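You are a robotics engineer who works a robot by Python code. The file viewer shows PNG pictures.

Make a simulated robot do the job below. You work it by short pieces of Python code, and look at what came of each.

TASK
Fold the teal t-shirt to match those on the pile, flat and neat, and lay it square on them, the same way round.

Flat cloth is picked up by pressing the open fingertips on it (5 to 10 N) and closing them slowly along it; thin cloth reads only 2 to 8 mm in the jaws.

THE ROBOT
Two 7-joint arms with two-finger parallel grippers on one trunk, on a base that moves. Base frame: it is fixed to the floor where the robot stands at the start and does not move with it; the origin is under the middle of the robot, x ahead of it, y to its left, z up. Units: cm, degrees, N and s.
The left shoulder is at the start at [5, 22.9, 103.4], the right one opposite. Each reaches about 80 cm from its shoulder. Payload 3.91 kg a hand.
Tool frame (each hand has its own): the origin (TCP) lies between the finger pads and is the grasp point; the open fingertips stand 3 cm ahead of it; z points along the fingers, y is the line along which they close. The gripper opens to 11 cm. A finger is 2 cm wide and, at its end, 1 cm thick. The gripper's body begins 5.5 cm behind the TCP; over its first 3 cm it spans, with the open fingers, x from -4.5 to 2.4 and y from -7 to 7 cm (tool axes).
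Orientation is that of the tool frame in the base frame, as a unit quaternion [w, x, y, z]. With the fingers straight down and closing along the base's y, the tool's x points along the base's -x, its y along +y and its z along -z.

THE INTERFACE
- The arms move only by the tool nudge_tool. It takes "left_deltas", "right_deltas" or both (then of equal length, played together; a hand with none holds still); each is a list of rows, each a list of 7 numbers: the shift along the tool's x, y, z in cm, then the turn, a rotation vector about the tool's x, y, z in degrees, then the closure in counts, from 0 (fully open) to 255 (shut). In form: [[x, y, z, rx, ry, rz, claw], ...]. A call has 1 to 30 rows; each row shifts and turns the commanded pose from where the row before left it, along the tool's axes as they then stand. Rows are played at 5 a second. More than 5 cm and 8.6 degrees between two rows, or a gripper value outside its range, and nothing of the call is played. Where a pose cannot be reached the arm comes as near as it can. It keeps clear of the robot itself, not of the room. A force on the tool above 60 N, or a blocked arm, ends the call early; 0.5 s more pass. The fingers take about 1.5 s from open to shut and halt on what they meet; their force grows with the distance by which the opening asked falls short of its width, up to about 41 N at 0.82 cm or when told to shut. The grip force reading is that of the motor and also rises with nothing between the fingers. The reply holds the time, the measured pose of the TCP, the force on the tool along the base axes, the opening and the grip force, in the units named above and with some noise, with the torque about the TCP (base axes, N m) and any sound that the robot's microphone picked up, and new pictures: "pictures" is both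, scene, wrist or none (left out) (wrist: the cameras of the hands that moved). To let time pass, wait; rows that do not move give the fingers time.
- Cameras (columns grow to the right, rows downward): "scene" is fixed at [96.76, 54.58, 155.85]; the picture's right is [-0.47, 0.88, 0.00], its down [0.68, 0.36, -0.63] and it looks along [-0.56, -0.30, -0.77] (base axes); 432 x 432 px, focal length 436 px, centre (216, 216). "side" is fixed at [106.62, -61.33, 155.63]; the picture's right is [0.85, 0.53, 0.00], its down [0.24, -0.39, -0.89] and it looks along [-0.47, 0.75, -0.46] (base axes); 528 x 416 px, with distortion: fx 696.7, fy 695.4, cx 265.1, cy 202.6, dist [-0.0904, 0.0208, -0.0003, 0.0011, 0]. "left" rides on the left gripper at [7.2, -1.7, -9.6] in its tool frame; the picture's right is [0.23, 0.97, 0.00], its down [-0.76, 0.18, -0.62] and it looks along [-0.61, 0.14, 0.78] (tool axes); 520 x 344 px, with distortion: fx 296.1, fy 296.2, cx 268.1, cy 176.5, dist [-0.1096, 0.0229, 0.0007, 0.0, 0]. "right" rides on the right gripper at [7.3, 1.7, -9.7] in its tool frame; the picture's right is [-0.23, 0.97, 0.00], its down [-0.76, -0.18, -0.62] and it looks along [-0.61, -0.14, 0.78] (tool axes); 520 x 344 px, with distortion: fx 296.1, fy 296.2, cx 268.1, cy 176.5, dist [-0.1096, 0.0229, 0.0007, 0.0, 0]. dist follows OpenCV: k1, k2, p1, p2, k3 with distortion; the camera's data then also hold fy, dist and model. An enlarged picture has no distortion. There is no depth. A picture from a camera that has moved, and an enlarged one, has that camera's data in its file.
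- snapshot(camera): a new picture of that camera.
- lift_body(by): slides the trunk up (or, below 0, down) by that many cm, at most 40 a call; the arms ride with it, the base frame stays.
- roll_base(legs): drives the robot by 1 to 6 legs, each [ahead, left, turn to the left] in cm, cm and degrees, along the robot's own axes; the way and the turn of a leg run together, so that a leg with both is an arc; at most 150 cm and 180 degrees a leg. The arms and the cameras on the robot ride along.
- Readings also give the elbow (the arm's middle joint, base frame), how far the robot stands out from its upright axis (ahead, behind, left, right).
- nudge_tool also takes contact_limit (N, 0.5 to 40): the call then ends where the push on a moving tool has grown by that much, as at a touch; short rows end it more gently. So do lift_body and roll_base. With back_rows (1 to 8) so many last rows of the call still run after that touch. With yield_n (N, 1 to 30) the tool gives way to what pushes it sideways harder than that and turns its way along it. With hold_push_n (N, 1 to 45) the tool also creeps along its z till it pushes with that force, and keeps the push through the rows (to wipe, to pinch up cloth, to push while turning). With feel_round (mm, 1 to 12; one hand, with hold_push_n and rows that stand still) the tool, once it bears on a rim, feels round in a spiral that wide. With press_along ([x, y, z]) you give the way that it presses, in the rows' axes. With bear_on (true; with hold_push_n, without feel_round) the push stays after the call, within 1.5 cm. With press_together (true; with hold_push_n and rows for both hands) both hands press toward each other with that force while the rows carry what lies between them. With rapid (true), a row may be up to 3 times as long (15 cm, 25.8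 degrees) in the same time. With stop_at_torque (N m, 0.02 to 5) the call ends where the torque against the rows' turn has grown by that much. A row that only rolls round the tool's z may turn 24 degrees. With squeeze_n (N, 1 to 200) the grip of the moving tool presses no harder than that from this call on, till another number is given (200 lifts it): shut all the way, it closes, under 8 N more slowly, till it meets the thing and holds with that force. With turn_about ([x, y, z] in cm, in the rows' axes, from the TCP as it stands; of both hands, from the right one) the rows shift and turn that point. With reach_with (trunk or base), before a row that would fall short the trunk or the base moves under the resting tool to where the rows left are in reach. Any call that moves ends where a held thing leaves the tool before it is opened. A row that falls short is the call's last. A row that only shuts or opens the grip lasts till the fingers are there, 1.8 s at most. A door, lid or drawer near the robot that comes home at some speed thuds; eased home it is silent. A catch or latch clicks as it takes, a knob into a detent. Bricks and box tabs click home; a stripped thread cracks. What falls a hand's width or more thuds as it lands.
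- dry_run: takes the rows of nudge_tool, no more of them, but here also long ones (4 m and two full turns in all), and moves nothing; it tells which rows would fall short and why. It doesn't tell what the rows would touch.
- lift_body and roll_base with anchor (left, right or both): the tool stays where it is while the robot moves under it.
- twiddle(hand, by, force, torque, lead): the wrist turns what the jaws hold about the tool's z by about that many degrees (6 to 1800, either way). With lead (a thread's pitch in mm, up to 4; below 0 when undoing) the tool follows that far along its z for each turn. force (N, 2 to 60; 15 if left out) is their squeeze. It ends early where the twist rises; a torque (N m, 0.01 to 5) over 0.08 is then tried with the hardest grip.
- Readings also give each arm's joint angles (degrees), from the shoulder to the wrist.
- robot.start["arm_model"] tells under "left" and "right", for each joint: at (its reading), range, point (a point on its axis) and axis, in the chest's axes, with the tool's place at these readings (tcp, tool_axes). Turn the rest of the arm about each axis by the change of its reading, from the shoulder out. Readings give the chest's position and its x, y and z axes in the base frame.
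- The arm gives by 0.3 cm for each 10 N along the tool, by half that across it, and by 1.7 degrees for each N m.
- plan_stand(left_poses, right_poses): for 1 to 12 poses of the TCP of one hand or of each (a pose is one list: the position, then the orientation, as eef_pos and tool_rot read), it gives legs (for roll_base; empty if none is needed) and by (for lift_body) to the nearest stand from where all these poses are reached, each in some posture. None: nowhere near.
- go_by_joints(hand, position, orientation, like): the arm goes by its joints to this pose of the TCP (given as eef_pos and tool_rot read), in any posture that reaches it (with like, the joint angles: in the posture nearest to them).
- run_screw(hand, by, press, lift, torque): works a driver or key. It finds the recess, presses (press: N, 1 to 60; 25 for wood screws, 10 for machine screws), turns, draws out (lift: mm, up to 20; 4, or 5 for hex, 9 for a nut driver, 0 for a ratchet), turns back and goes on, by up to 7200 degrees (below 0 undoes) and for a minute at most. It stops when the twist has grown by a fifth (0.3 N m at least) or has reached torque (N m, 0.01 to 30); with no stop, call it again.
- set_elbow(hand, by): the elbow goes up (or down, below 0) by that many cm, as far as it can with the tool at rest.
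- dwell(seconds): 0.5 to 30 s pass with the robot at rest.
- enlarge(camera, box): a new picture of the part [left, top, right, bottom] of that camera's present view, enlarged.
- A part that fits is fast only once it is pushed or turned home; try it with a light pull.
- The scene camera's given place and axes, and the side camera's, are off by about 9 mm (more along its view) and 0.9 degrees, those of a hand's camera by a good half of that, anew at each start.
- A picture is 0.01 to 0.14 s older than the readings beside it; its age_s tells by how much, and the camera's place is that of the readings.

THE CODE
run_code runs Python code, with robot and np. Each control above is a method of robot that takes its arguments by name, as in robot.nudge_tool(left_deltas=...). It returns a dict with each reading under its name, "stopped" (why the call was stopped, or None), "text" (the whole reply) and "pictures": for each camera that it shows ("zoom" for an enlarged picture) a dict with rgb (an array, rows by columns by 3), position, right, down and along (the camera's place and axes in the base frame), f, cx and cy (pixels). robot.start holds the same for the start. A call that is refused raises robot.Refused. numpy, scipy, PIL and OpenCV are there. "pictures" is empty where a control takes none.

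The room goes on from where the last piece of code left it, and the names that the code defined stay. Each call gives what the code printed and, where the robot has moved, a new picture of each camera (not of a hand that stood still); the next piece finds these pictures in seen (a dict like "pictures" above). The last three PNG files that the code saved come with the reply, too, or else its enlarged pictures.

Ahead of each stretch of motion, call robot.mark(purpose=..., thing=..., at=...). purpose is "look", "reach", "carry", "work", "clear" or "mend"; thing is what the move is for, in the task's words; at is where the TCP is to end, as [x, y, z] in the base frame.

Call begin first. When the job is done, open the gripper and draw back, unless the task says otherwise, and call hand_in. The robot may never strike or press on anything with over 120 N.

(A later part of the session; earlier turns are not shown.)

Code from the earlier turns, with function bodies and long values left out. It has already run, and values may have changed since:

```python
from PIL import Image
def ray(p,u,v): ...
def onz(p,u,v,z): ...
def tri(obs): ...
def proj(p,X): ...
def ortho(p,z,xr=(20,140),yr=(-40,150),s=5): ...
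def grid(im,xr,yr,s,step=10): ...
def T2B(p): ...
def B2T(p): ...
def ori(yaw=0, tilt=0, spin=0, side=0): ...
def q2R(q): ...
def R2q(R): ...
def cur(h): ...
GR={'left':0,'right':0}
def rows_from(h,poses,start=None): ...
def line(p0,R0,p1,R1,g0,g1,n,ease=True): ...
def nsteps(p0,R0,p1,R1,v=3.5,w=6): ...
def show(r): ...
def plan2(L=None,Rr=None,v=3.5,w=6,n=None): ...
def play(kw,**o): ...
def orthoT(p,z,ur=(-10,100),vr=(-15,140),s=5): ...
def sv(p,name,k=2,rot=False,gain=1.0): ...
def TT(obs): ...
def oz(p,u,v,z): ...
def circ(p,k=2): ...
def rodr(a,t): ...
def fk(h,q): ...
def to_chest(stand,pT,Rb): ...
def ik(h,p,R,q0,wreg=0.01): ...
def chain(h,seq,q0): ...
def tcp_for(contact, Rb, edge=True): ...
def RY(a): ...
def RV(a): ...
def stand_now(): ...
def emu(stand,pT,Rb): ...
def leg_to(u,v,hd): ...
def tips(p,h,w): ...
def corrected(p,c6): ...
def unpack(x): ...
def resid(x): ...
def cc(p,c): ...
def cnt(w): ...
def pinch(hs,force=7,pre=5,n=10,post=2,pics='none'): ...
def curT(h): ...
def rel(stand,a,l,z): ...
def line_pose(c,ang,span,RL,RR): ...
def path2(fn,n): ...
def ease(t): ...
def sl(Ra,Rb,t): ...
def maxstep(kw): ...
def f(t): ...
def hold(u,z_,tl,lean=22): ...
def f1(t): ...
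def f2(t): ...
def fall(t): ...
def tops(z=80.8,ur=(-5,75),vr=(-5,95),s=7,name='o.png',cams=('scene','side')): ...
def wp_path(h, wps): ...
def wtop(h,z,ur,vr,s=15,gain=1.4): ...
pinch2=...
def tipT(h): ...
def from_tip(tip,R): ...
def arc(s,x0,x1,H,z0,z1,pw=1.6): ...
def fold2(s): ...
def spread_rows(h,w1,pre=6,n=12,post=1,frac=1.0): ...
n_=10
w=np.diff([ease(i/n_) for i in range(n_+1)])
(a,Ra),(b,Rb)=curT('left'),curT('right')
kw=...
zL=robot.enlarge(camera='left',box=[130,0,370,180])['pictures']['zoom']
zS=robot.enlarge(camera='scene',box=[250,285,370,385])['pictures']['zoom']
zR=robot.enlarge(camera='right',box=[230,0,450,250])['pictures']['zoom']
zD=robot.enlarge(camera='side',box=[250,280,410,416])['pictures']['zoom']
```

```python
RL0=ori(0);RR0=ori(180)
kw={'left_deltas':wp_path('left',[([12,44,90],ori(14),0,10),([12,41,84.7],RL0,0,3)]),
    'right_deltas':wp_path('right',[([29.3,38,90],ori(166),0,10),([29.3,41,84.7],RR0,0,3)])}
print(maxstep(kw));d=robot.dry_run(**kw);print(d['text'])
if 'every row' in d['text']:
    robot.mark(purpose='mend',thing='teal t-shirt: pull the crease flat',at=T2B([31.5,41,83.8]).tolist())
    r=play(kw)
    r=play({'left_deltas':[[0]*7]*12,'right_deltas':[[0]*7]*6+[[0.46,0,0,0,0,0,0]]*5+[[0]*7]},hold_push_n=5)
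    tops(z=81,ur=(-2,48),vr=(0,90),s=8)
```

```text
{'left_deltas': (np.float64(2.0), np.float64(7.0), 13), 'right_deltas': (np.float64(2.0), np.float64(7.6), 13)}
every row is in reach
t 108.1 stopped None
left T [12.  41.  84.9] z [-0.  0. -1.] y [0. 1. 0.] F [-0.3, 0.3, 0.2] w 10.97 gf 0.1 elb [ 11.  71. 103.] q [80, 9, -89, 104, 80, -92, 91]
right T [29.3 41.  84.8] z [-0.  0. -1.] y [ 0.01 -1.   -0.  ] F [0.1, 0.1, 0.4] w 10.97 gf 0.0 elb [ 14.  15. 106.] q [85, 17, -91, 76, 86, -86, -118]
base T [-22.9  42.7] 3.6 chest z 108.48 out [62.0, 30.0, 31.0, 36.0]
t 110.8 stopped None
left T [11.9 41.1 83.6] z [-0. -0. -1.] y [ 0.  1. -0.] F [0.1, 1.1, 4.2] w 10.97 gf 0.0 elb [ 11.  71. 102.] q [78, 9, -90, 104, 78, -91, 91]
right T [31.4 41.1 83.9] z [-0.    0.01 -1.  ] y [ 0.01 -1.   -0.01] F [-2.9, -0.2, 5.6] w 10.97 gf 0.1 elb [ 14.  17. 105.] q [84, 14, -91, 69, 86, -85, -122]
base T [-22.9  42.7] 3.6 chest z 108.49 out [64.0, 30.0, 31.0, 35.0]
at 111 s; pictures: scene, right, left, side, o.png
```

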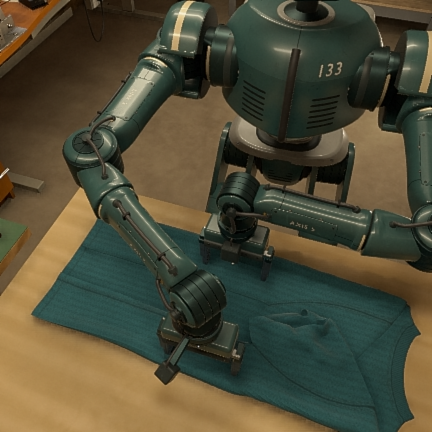

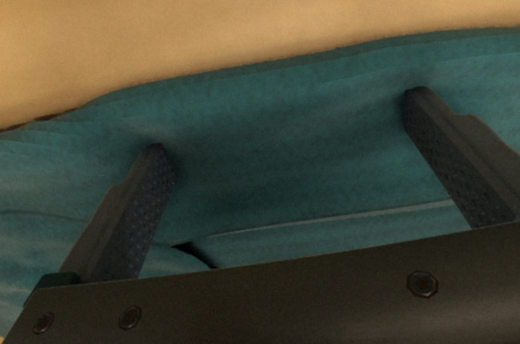

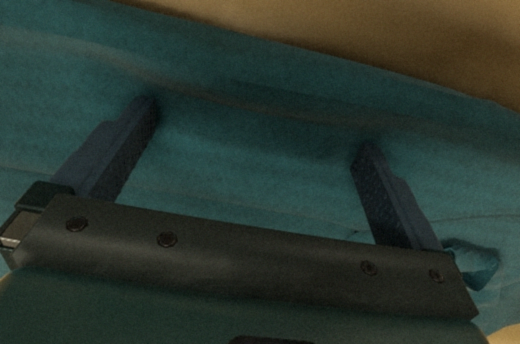

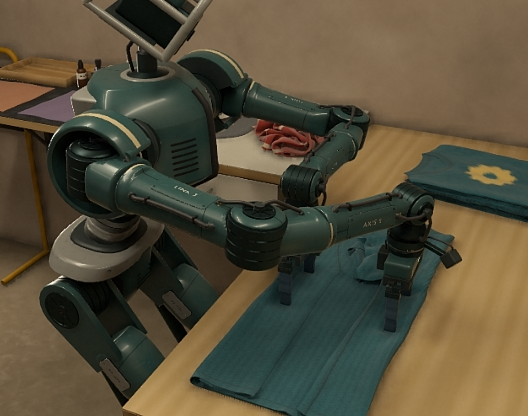

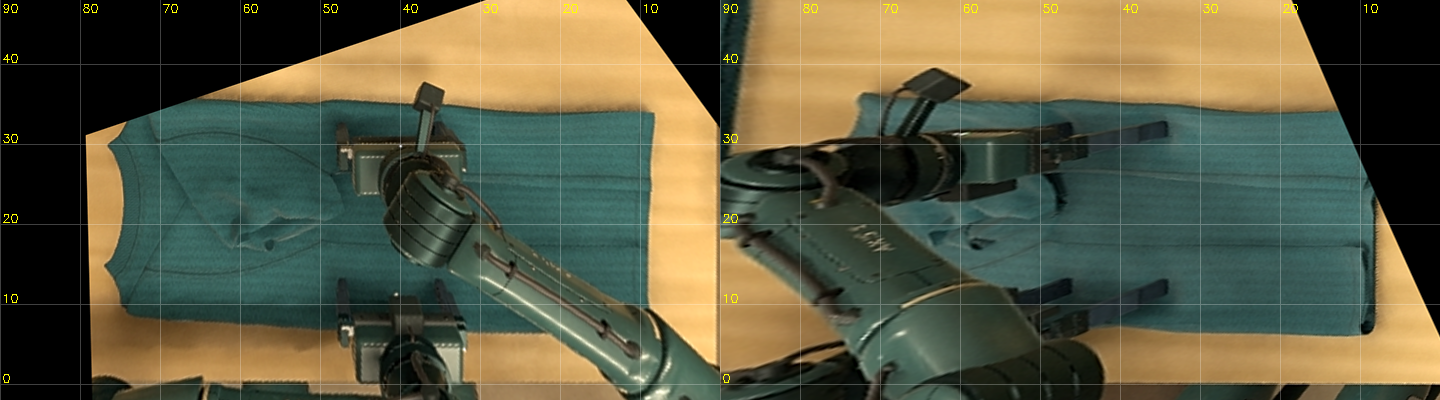

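```python
zS=robot.enlarge(camera='scene',box=[240,285,360,385])['pictures']['zoom'];sv(zS,'a.png',2,gain=2)
zL=robot.enlarge(camera='left',box=[400,200,520,310])['pictures']['zoom'];sv(zL,'c.png',1.6,gain=2.4)
zD=robot.enlarge(camera='side',box=[320,225,410,295])['pictures']['zoom'];sv(zD,'b.png',1.8,gain=1.8)
```

```text
at 111 s; pictures: a.png, c.png, b.png
```

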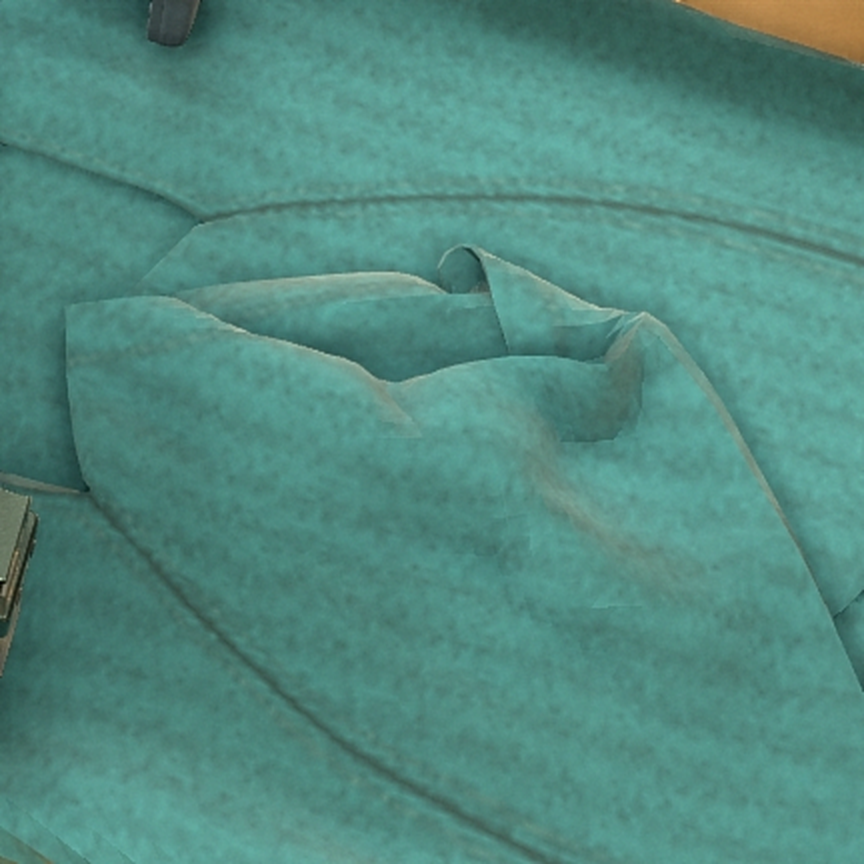

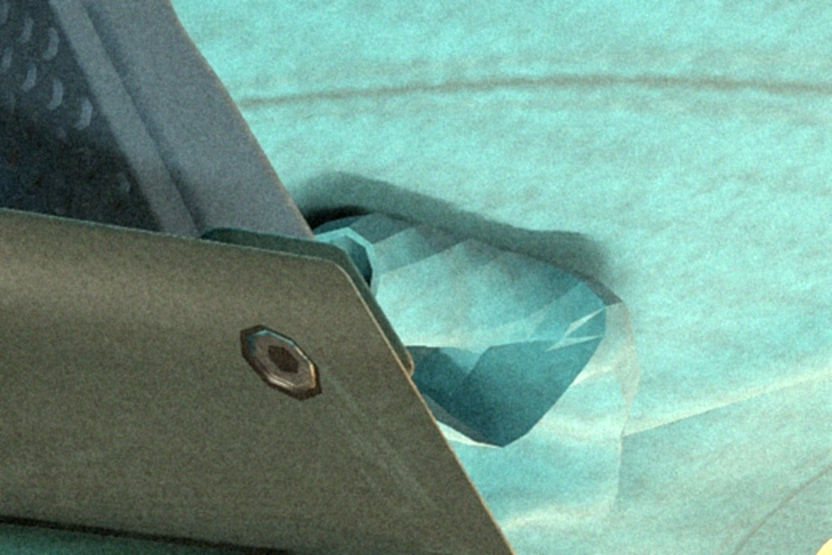

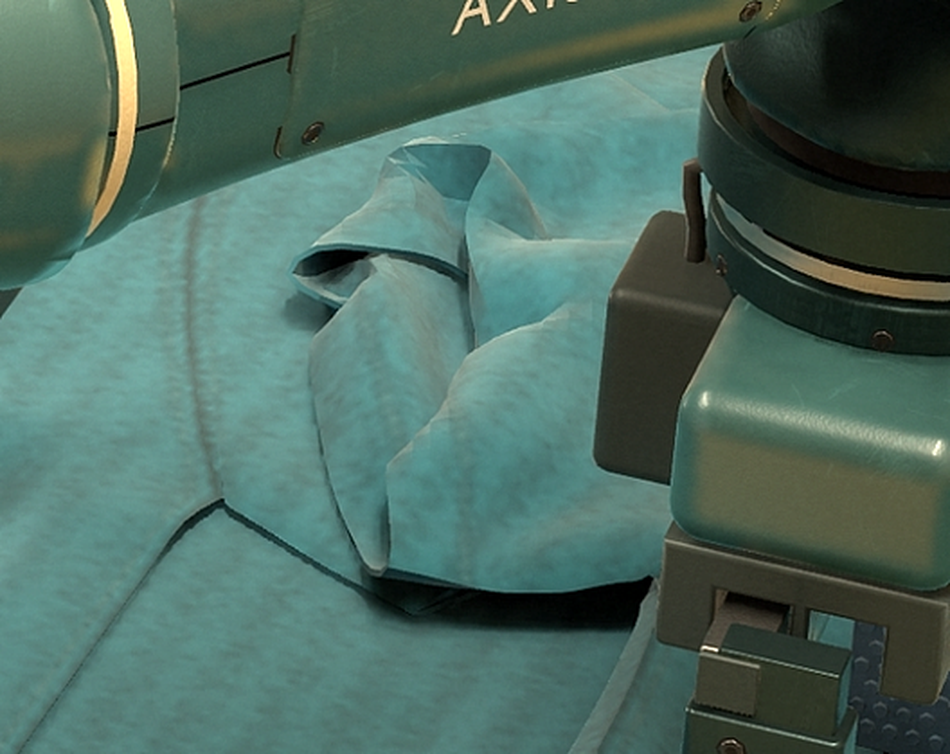

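```python
(a,Ra)=curT('left');g=cnt(3.4)
kw={'left_deltas':wp_path('left',[(a+[0,0.5,4],RL0,30,2),([14,54,89],RL0,g,4),([22.5,58,88],RL0,g,3),([24.2,58,84.3],RL0,g,3)])}
d=robot.dry_run(**kw);print(d['text'])
robot.mark(purpose='mend',thing='teal t-shirt: brush the sleeve corner flat',at=T2B([11.5,58.5,84.3]).tolist())
r=play(kw)
if r['stopped'] is None and abs(r['left_ft_force'][2])<1.5:
    r=play({'left_deltas':wp_path('left',[([12,58.5,84.3],RL0,g,10),([10.5,58,89],RL0,g,3)])})
zS=robot.enlarge(camera='scene',box=[230,260,380,390])['pictures']['zoom'];sv(zS,'a.png',2,gain=2)
tops(z=81,ur=(-2,48),vr=(0,90),s=8)
```

```text
every row is in reach
t 113.7 stopped None
left T [24.1 58.  84.1] z [-0.  0. -1.] y [-0.01  1.    0.  ] F [-0.7, 0.2, 0.9] w 3.44 gf 0.2 elb [  7.  82. 104.] q [79, 31, -85, 93, 81, -90, 58]
right T [31.5 41.1 83.9] z [-0.    0.01 -1.  ] y [ 0.01 -1.   -0.01] F [-2.0, -0.1, 5.5] w 10.97 gf 0.4 elb [ 14.  17. 105.] q [84, 14, -91, 69, 86, -85, -122]
base T [-22.9  42.7] 3.6 chest z 108.4 out [64.0, 30.0, 44.0, 35.0]
t 116.8 stopped None
left T [10.5 58.1 89. ] z [ 0. -0. -1.] y [ 0.  1. -0.] F [-0.1, 0.1, 0.0] w 3.44 gf 0.1 elb [  3.  87. 105.] q [82, 43, -82, 126, 86, -95, 80]
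right T [31.5 41.1 83.9] z [-0.    0.01 -1.  ] y [ 0.01 -1.   -0.01] F [-2.3, -0.3, 6.0] w 10.97 gf 0.0 elb [ 14.  17. 105.] q [84, 14, -91, 69, 86, -85, -122]
base T [-22.9  42.7] 3.6 chest z 108.51 out [64.0, 30.0, 49.0, 35.0]
at 117 s; pictures: scene, left, side, a.png, o.png
```

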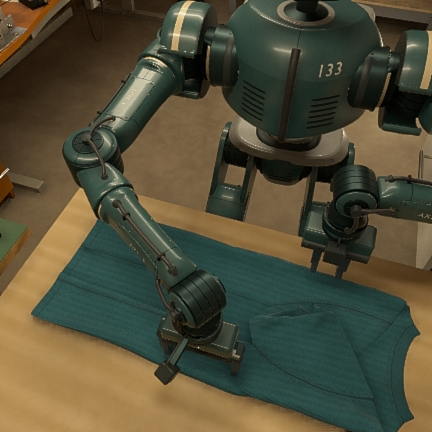

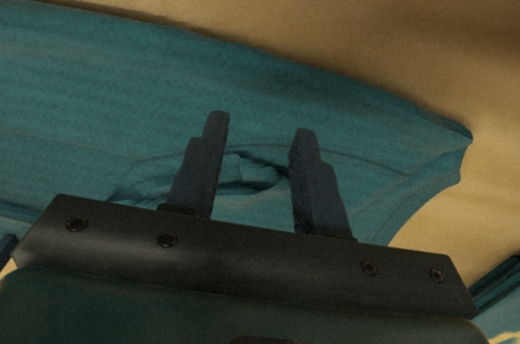

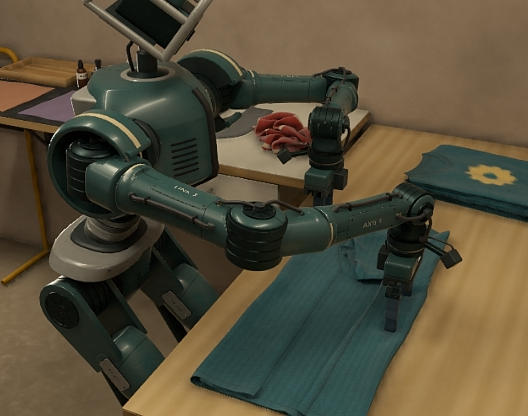

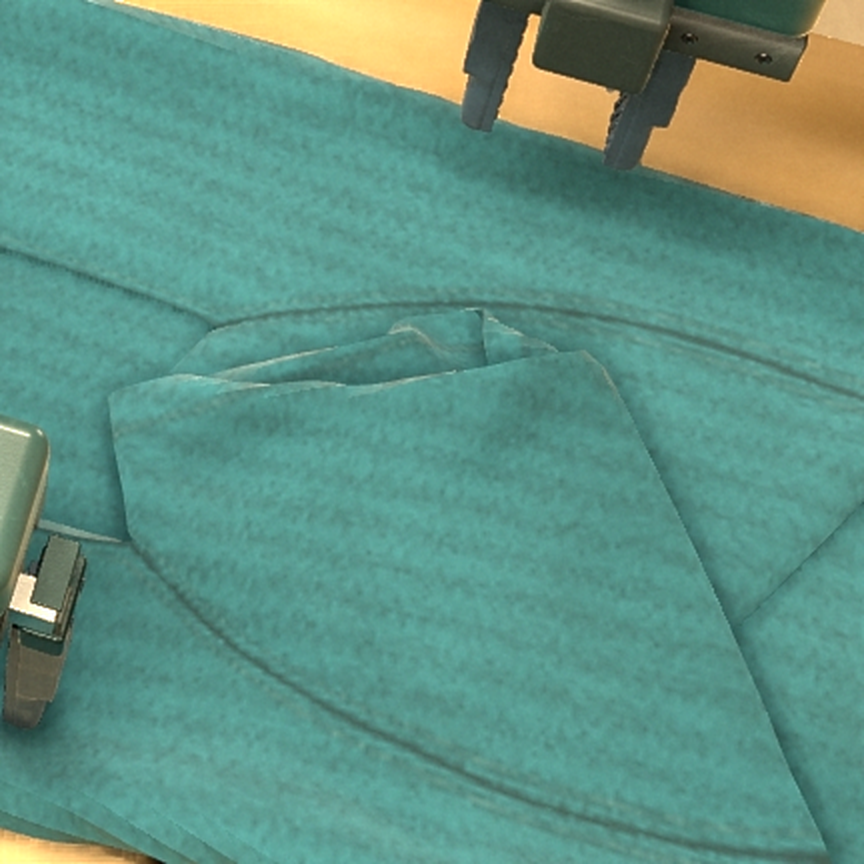

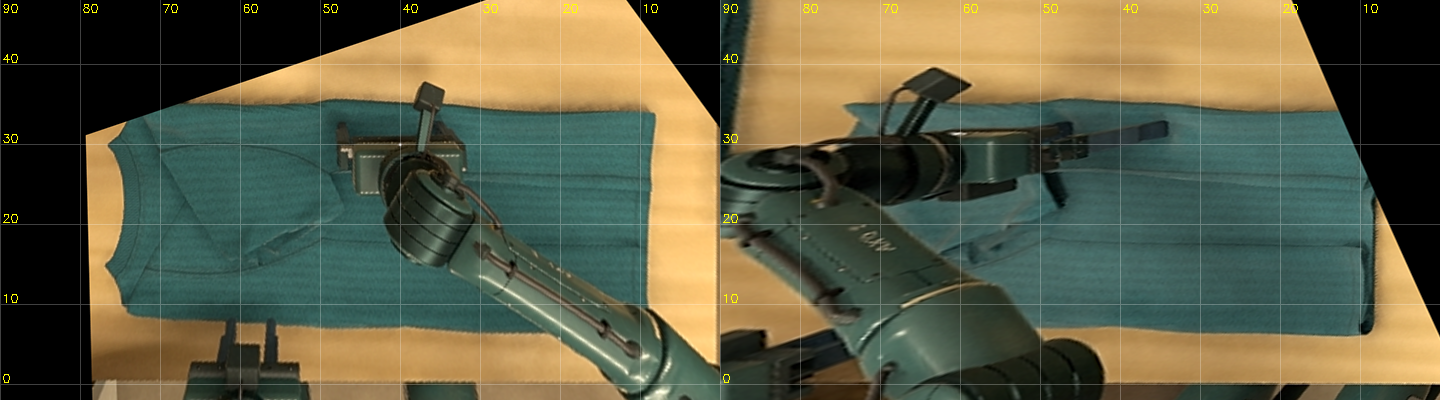

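```python
def pre_for(stand,pT,Rb):
    p,R=emu(stand,pT,Rb);return B2T(p),R
stA=(-22,19,15,108.4)
gl=cnt(4.6)
pl,Rl=pre_for(stA,[9.6,12.5,92],RL0);pr,Rr_=pre_for(stA,[30.6,12.5,92],RR0)
(a,Ra),(b,Rb)=curT('left'),curT('right')
kw={'left_deltas':wp_path('left',[(a+[0,-3,1.5],Ra,GR['left'],2),(pl,Rl,gl,8)]),
    'right_deltas':wp_path('right',[(b+[0,0,4.5],Rb,0,2),(pr,Rr_,gl,8)])}
print(maxstep(kw));d=robot.dry_run(**kw);print(d['text'])
if 'every row' in d['text']:
    robot.mark(purpose='reach',thing='teal t-shirt, both hem corners',at=T2B([9.6,12,83.7]).tolist())
    r=play(kw)
    r=robot.roll_base(legs=[leg_to(*stA[:3])]);show(r);print(stand_now())
    tops(z=81,ur=(-2,48),vr=(0,90),s=8)
    Image.fromarray(np.hstack([wtop('left',80.8,(2,40),(0,36),s=14,gain=1.8),wtop('right',80.8,(2,40),(0,36),s=14,gain=1.8)])).save('a.png')
```

```text
{'left_deltas': (np.float64(3.1), np.float64(1.4), 10), 'right_deltas': (np.float64(2.3), np.float64(1.5), 10)}
every row is in reach
t 119.2 stopped None
left T [ 6.6 30.3 92. ] z [-0.    0.01 -1.  ] y [0.2  0.98 0.01] F [-0.6, 0.0, -0.4] w 4.62 gf 0.0 elb [ 11.  60. 108.] q [88, -12, -84, 94, 88, -97, 91]
right T [27.1 26.3 92. ] z [ 0.   -0.01 -1.  ] y [-0.2  -0.98  0.01] F [0.0, 0.4, 0.2] w 4.56 gf 0.1 elb [  9.   3. 109.] q [90, 42, -86, 95, 90, -95, -112]
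base T [-22.9  42.7] 3.6 chest z 108.46 out [58.0, 30.0, 30.0, 48.0]
t 122.0 stopped None
left T [ 9.4 12.5 92. ] z [ 0.  0. -1.] y [0. 1. 0.] F [-0.3, 0.1, -0.1] w 4.62 gf 0.1 elb [  8.  42. 107.] q [88, -12, -84, 94, 88, -97, 91]
right T [30.4 12.5 92. ] z [ 0.   -0.01 -1.  ] y [-0.   -1.    0.01] F [0.0, 0.3, 0.2] w 4.56 gf 0.0 elb [ 17. -14. 109.] q [90, 42, -86, 95, 90, -95, -112]
base T [-22.1  18.9] 14.9 chest z 108.44 out [58.0, 30.0, 30.0, 48.0]
(np.float64(-22.11098272473472), np.float64(19.19288782196371), 14.899999999999999, 108.44)
at 122 s; pictures: scene, right, left, side, o.png, a.png
```

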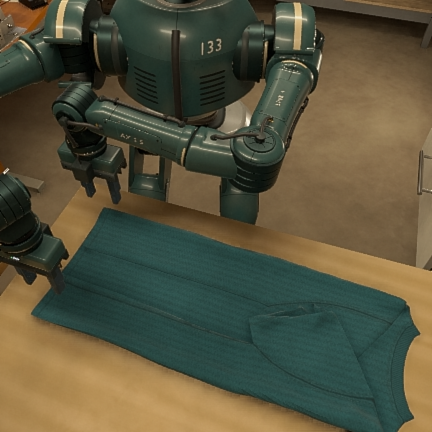

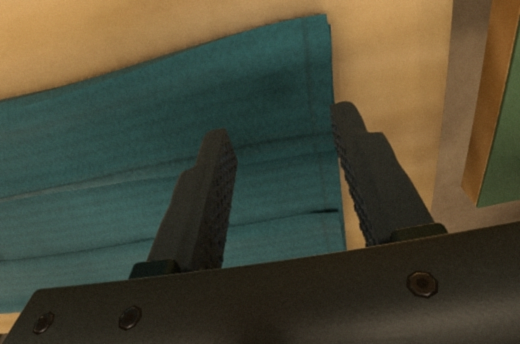

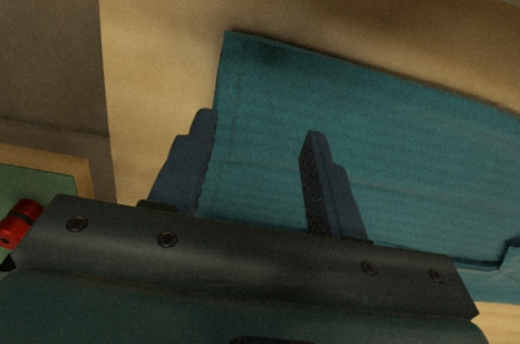

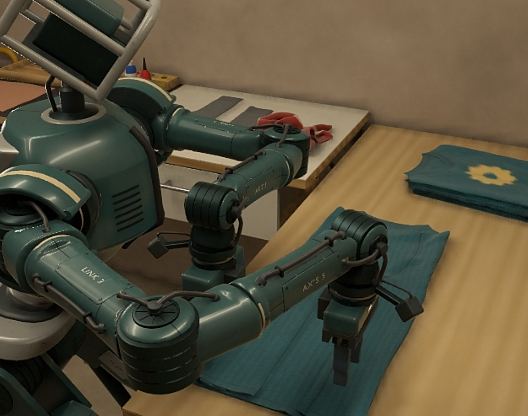

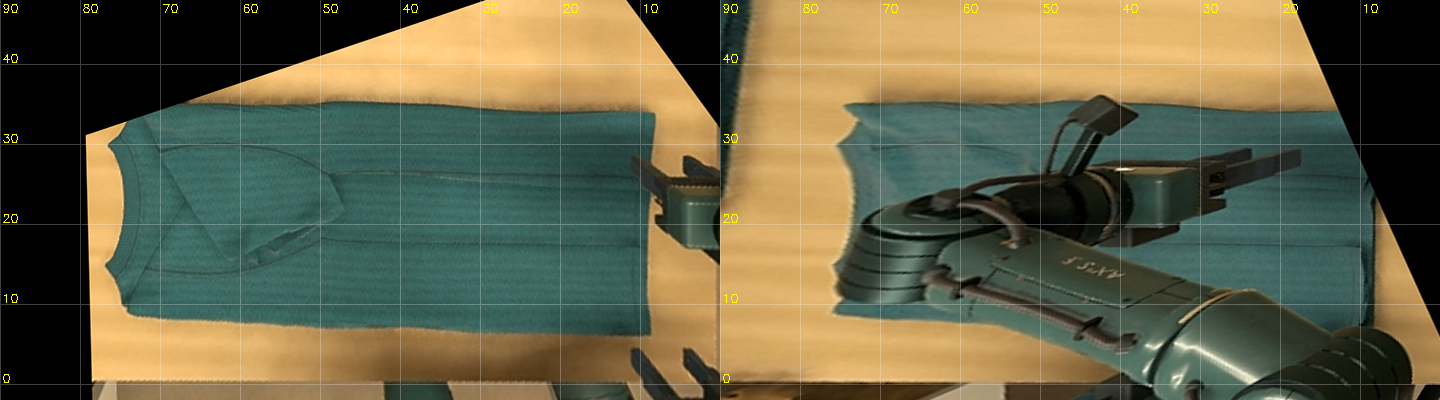

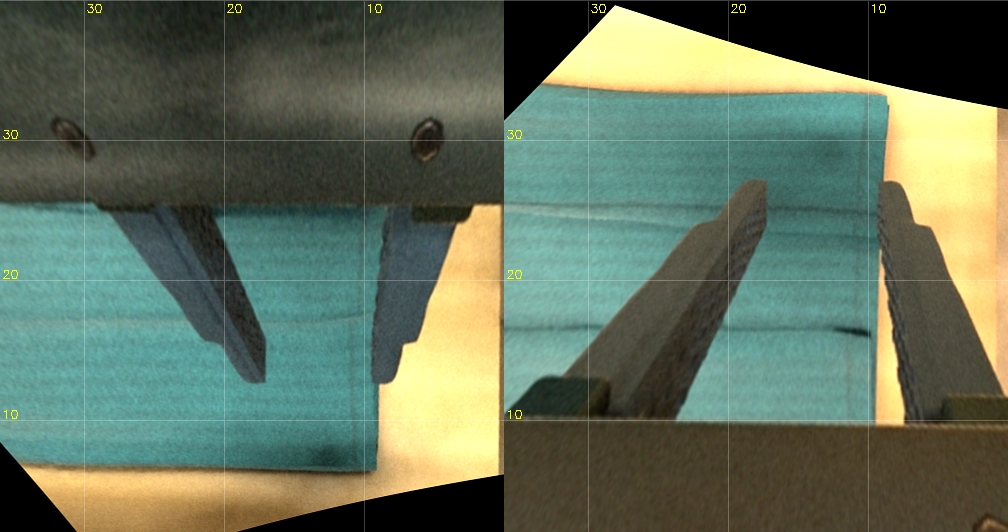

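```python
g=cnt(4.6)
kw=plan2(([9.8,12.15,84.3],RL0,g),([30.2,11.95,84.5],RR0,g),n=5)
r=play(kw)
r=pinch2(force=8,n=8)
tops(z=81,ur=(-2,48),vr=(0,90),s=8)
a_=robot.enlarge(camera='right',box=[190,20,370,160])['pictures']['zoom'];sv(a_,'a.png',1.6,gain=2.2)
b_=robot.enlarge(camera='left',box=[170,20,350,160])['pictures']['zoom'];sv(b_,'b.png',1.6,gain=2.4)
```

```text
t 123.5 stopped None
left T [ 9.8 12.2 84.3] z [ 0.  0. -1.] y [0. 1. 0.] F [-0.3, -0.1, 0.0] w 4.62 gf 0.2 elb [  8.  42. 103.] q [80, -12, -92, 92, 81, -90, 89]
right T [30.2 11.9 84.5] z [-0. -0. -1.] y [ 0. -1.  0.] F [0.1, 0.2, 0.4] w 4.56 gf 0.1 elb [ 17. -15. 105.] q [82, 43, -88, 95, 84, -87, -113]
base T [-22.1  18.9] 14.9 chest z 108.44 out [58.0, 30.0, 30.0, 49.0]
t 128.2 stopped stopped in row 12 (left hand): the held thing left the tool; the commanded pose is now the measured one
left T [ 9.7 12.1 83.7] z [ 0.   -0.01 -1.  ] y [ 0.    1.   -0.01] F [0.1, 0.1, 2.3] w 0.65 gf 0.4 elb [  7.  42. 103.] q [80, -11, -92, 93, 80, -90, 89]
right T [30.2 12.  84. ] z [ 0.01  0.01 -1.  ] y [-0.   -1.   -0.01] F [-0.2, 0.7, 1.8] w 0.71 gf 5.9 elb [ 17. -15. 105.] q [82, 43, -88, 96, 83, -86, -113]
base T [-22.1  18.9] 14.9 chest z 108.42 out [58.0, 30.0, 30.0, 49.0]
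at 128 s; pictures: scene, right, left, side, o.png, a.png, b.png
```

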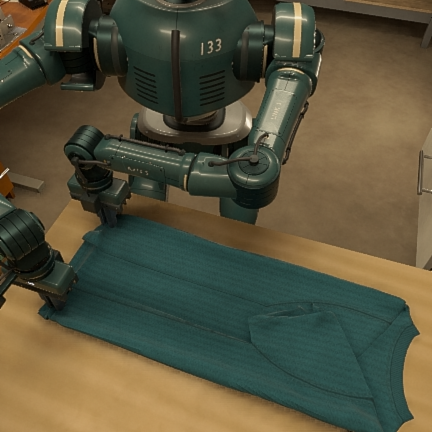

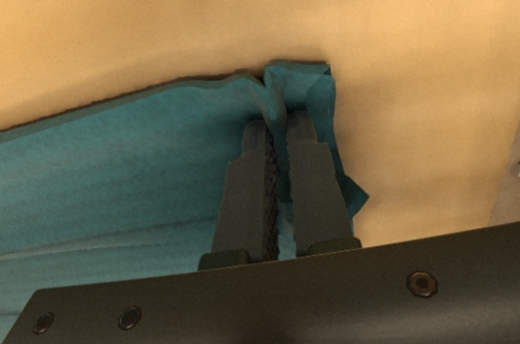

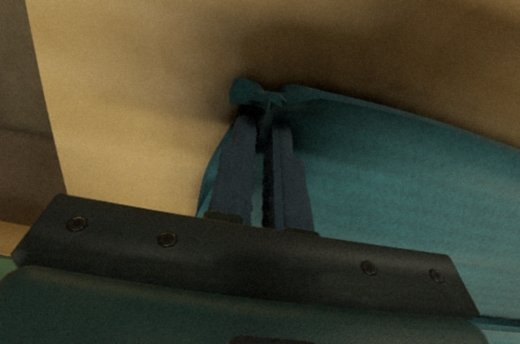

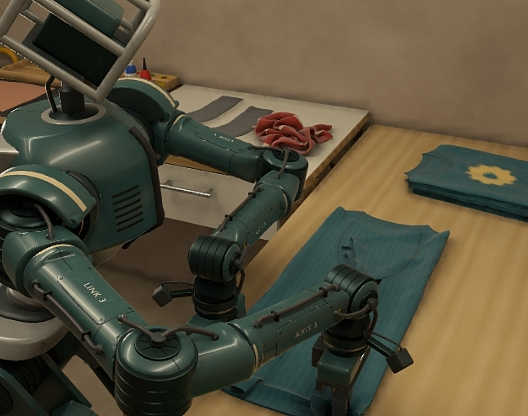

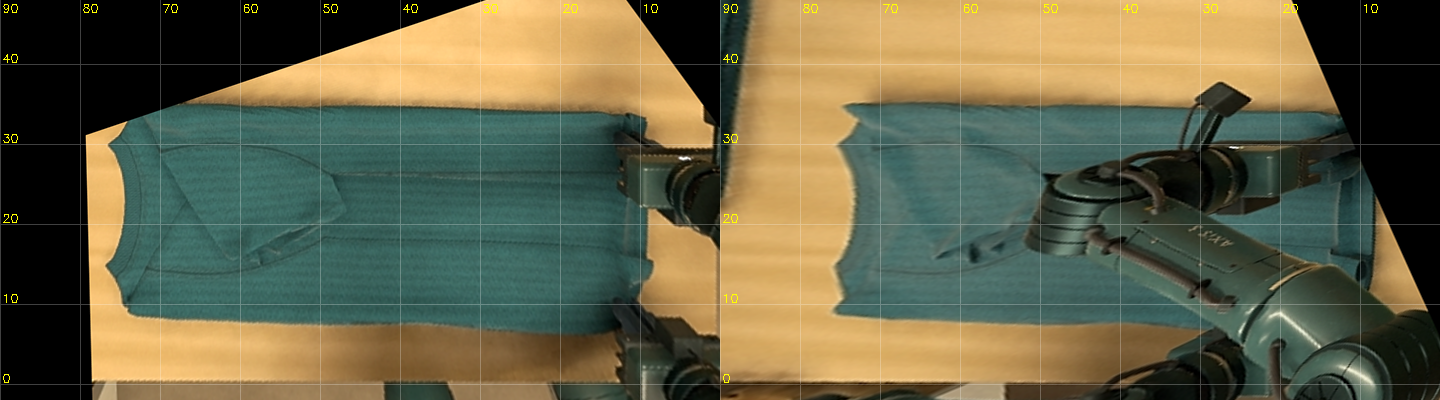

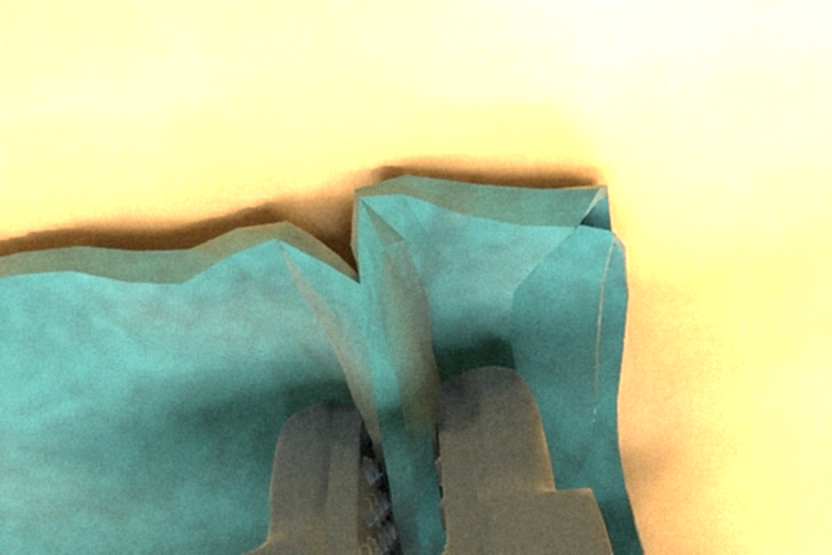

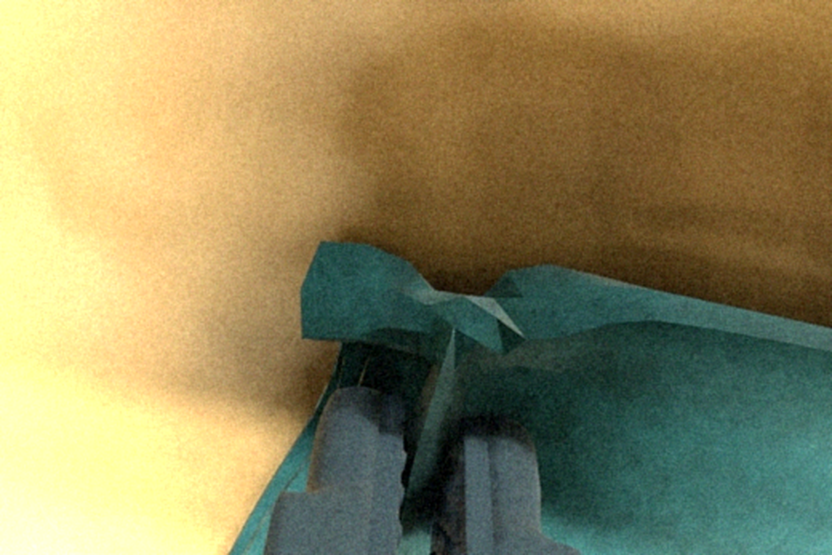

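```python
r=play({'left_deltas':[[0]*6+[250]]+[[0]*6+[255]]*3,'right_deltas':[[0]*6+[250]]+[[0]*6+[255]]*3},hold_push_n=6)
a_=robot.enlarge(camera='right',box=[190,40,370,220])['pictures']['zoom'];sv(a_,'a.png',1.6,gain=2.2)
b_=robot.enlarge(camera='left',box=[170,50,350,220])['pictures']['zoom'];sv(b_,'b.png',1.6,gain=2.8)
c_=robot.enlarge(camera='scene',box=[20,200,160,340])['pictures']['zoom'];sv(c_,'c.png',2,gain=2.2)
```

```text
t 130.0 stopped None
left T [ 9.7 12.1 83.6] z [ 0.   -0.01 -1.  ] y [ 0.    1.   -0.01] F [-0.8, -0.3, 5.2] w 0.22 gf 40.5 elb [  7.  42. 103.] q [80, -11, -92, 93, 80, -90, 89]
right T [30.2 12.  83.9] z [ 0.    0.01 -1.  ] y [-0.   -1.   -0.01] F [-0.2, -0.1, 4.7] w 0.5 gf 41.0 elb [ 17. -15. 105.] q [82, 43, -88, 95, 83, -86, -113]
base T [-22.1  18.9] 14.9 chest z 108.43 out [58.0, 30.0, 30.0, 49.0]
at 130 s; pictures: scene, left, side, a.png, b.png, c.png
```

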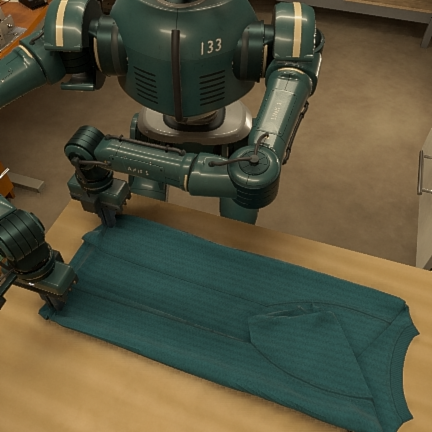

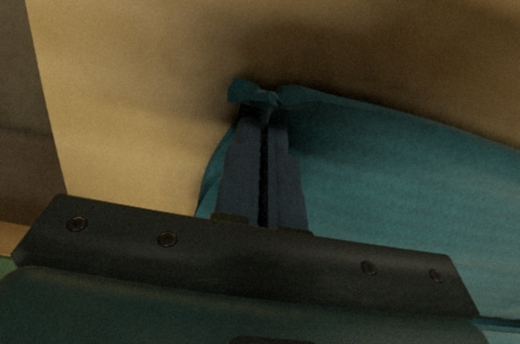

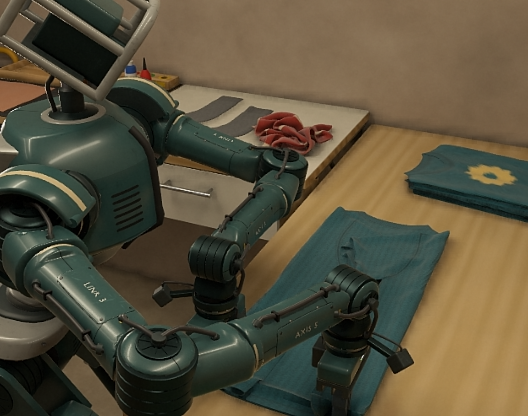

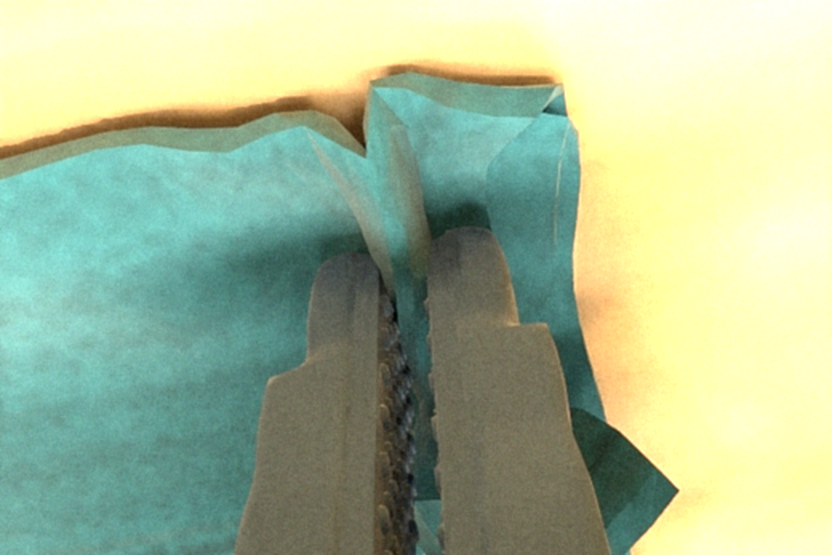

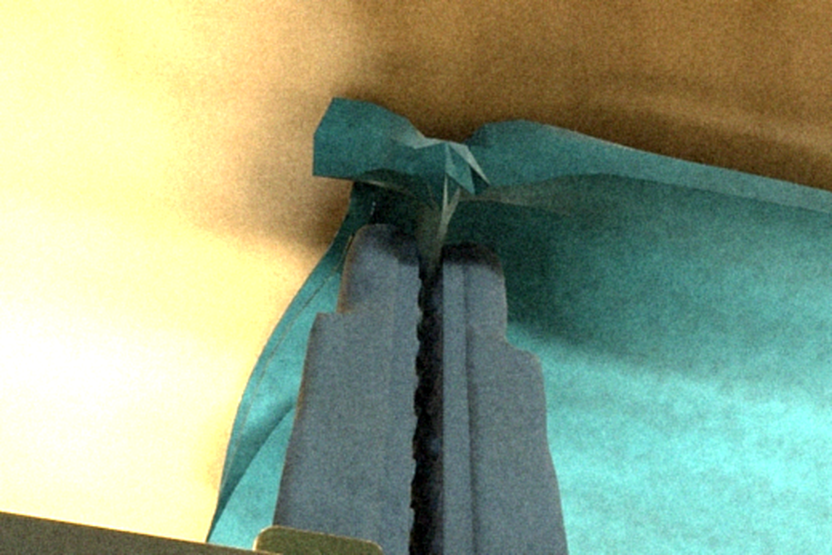

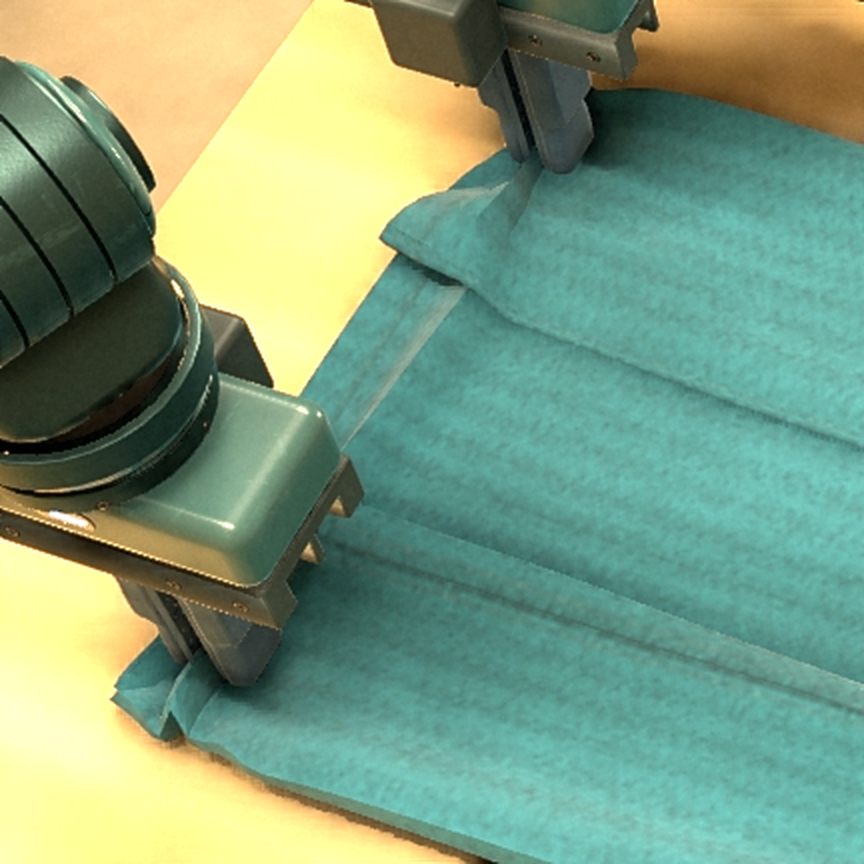

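```python
(a,Ra),(b,Rb)=curT('left'),curT('right')
def f(t):
    e=ease(t);dv=12.5*(0.35*e+0.65*e*e);dz=18*np.sin(e*np.pi/2)**1.0
    return (a+[0.3*e,dv,dz],Ra),(b+[0.5*e,dv,dz],Rb)
kw=path2(f,10);print(maxstep(kw));d=robot.dry_run(**kw);print(d['text'])
robot.mark(purpose='work',thing='teal t-shirt: fold it in half, hem to collar',at=T2B([11.5,70.3,85]).tolist())
r=play(kw)
c_=robot.enlarge(camera='scene',box=[40,150,240,360])['pictures']['zoom'];sv(c_,'c.png',2,gain=2.0)
```

```text
{'left_deltas': (np.float64(3.4), np.float64(0.0), 10), 'right_deltas': (np.float64(3.4), np.float64(0.0), 10)}
every row is in reach
t 132.9 stopped None
left T [ 10.   24.6 101.4] z [ 0.   -0.01 -1.  ] y [ 0.    1.   -0.01] F [-0.1, 0.2, 0.1] w 0.22 gf 40.3 elb [  5.  54. 116.] q [103, 11, -80, 107, 106, -98, 84]
right T [ 30.7  24.4 101.8] z [ 0.01  0.01 -1.  ] y [-0.01 -1.   -0.01] F [-0.1, 0.2, -0.2] w 0.5 gf 40.8 elb [ 19.  -3. 114.] q [99, 20, -81, 75, 95, -103, -109]
base T [-22.1  18.9] 14.9 chest z 108.44 out [62.0, 30.0, 32.0, 38.0]
at 133 s; pictures: scene, right, left, side, c.png
```

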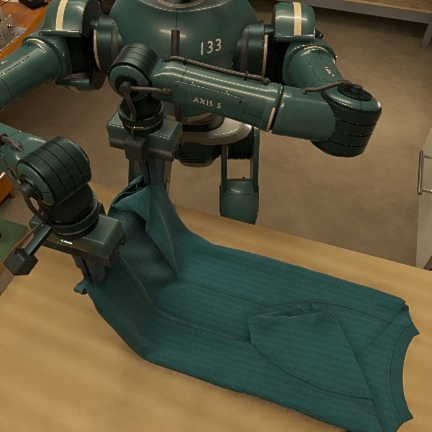

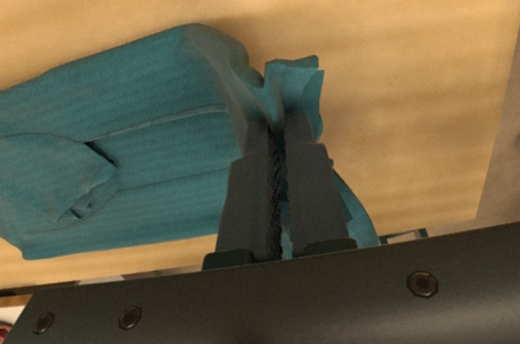

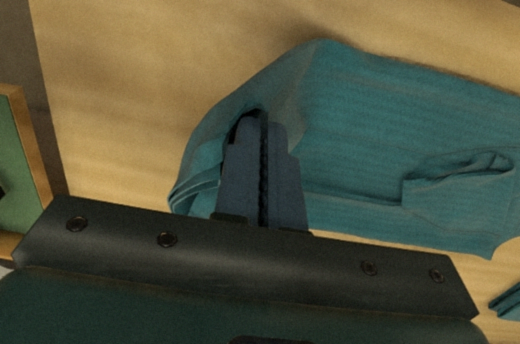

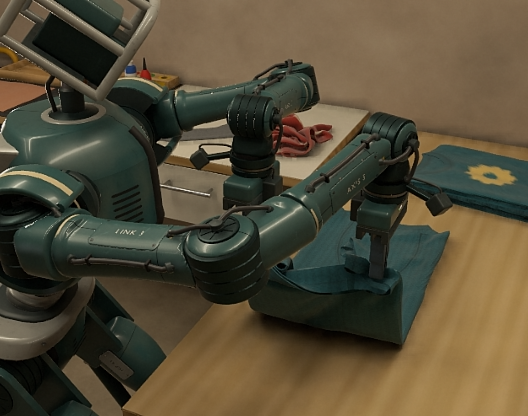

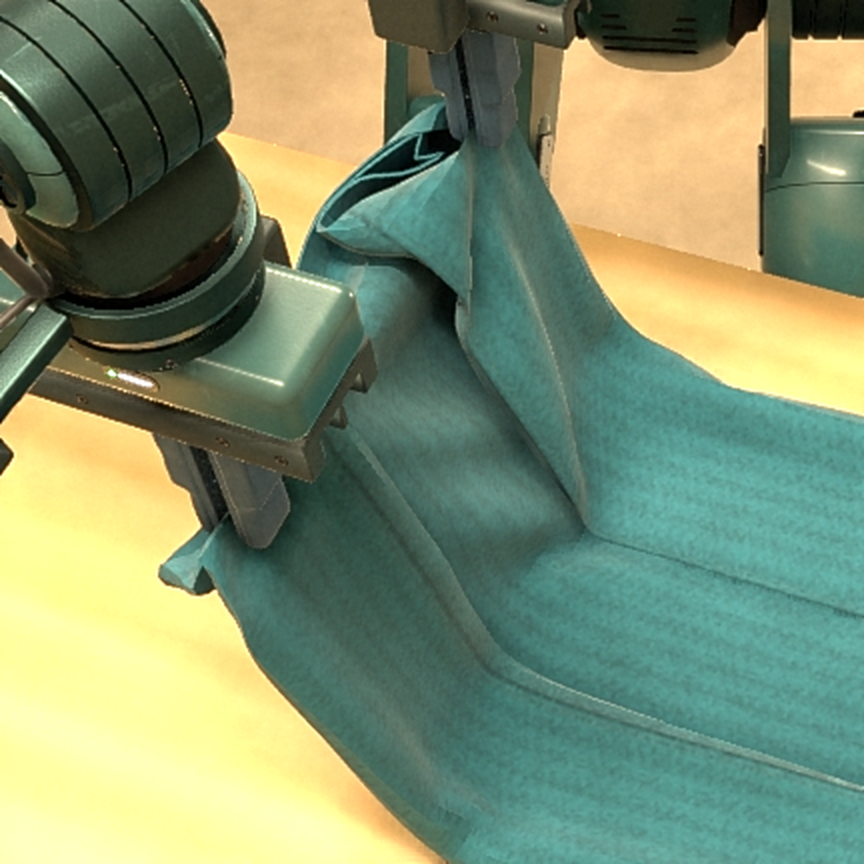

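```python
n=stand_now();lg=leg_to(n[0]+1.0,n[1]+32.8,n[2]);print(lg)
r=robot.roll_base(legs=[lg]);show(r);print(stand_now())
tops(z=81,ur=(-2,48),vr=(0,90),s=8)
c_=robot.enlarge(camera='side',box=[250,170,470,350])['pictures']['zoom'];sv(c_,'c.png',2,gain=1.7)
```

```text
[9.400331694795362, 31.440002608584905, 0.0]
t 136.5 stopped None
left T [ 11.   57.6 101.4] z [ 0. -0. -1.] y [ 0.  1. -0.] F [-0.3, -0.1, -0.5] w 0.22 gf 40.5 elb [  6.  87. 116.] q [103, 11, -80, 107, 106, -98, 84]
right T [ 31.6  57.6 101.7] z [ 0.01  0.01 -1.  ] y [-0.01 -1.   -0.01] F [-0.3, 0.0, -0.2] w 0.5 gf 41.4 elb [ 20.  31. 113.] q [99, 20, -81, 75, 95, -103, -109]
base T [-21.3  51.9] 14.6 chest z 108.44 out [62.0, 30.0, 32.0, 38.0]
(np.float64(-21.170104113887604), np.float64(52.243242546832406), 14.599999999999998, 108.44)
at 137 s; pictures: scene, right, left, side, o.png, c.png
```

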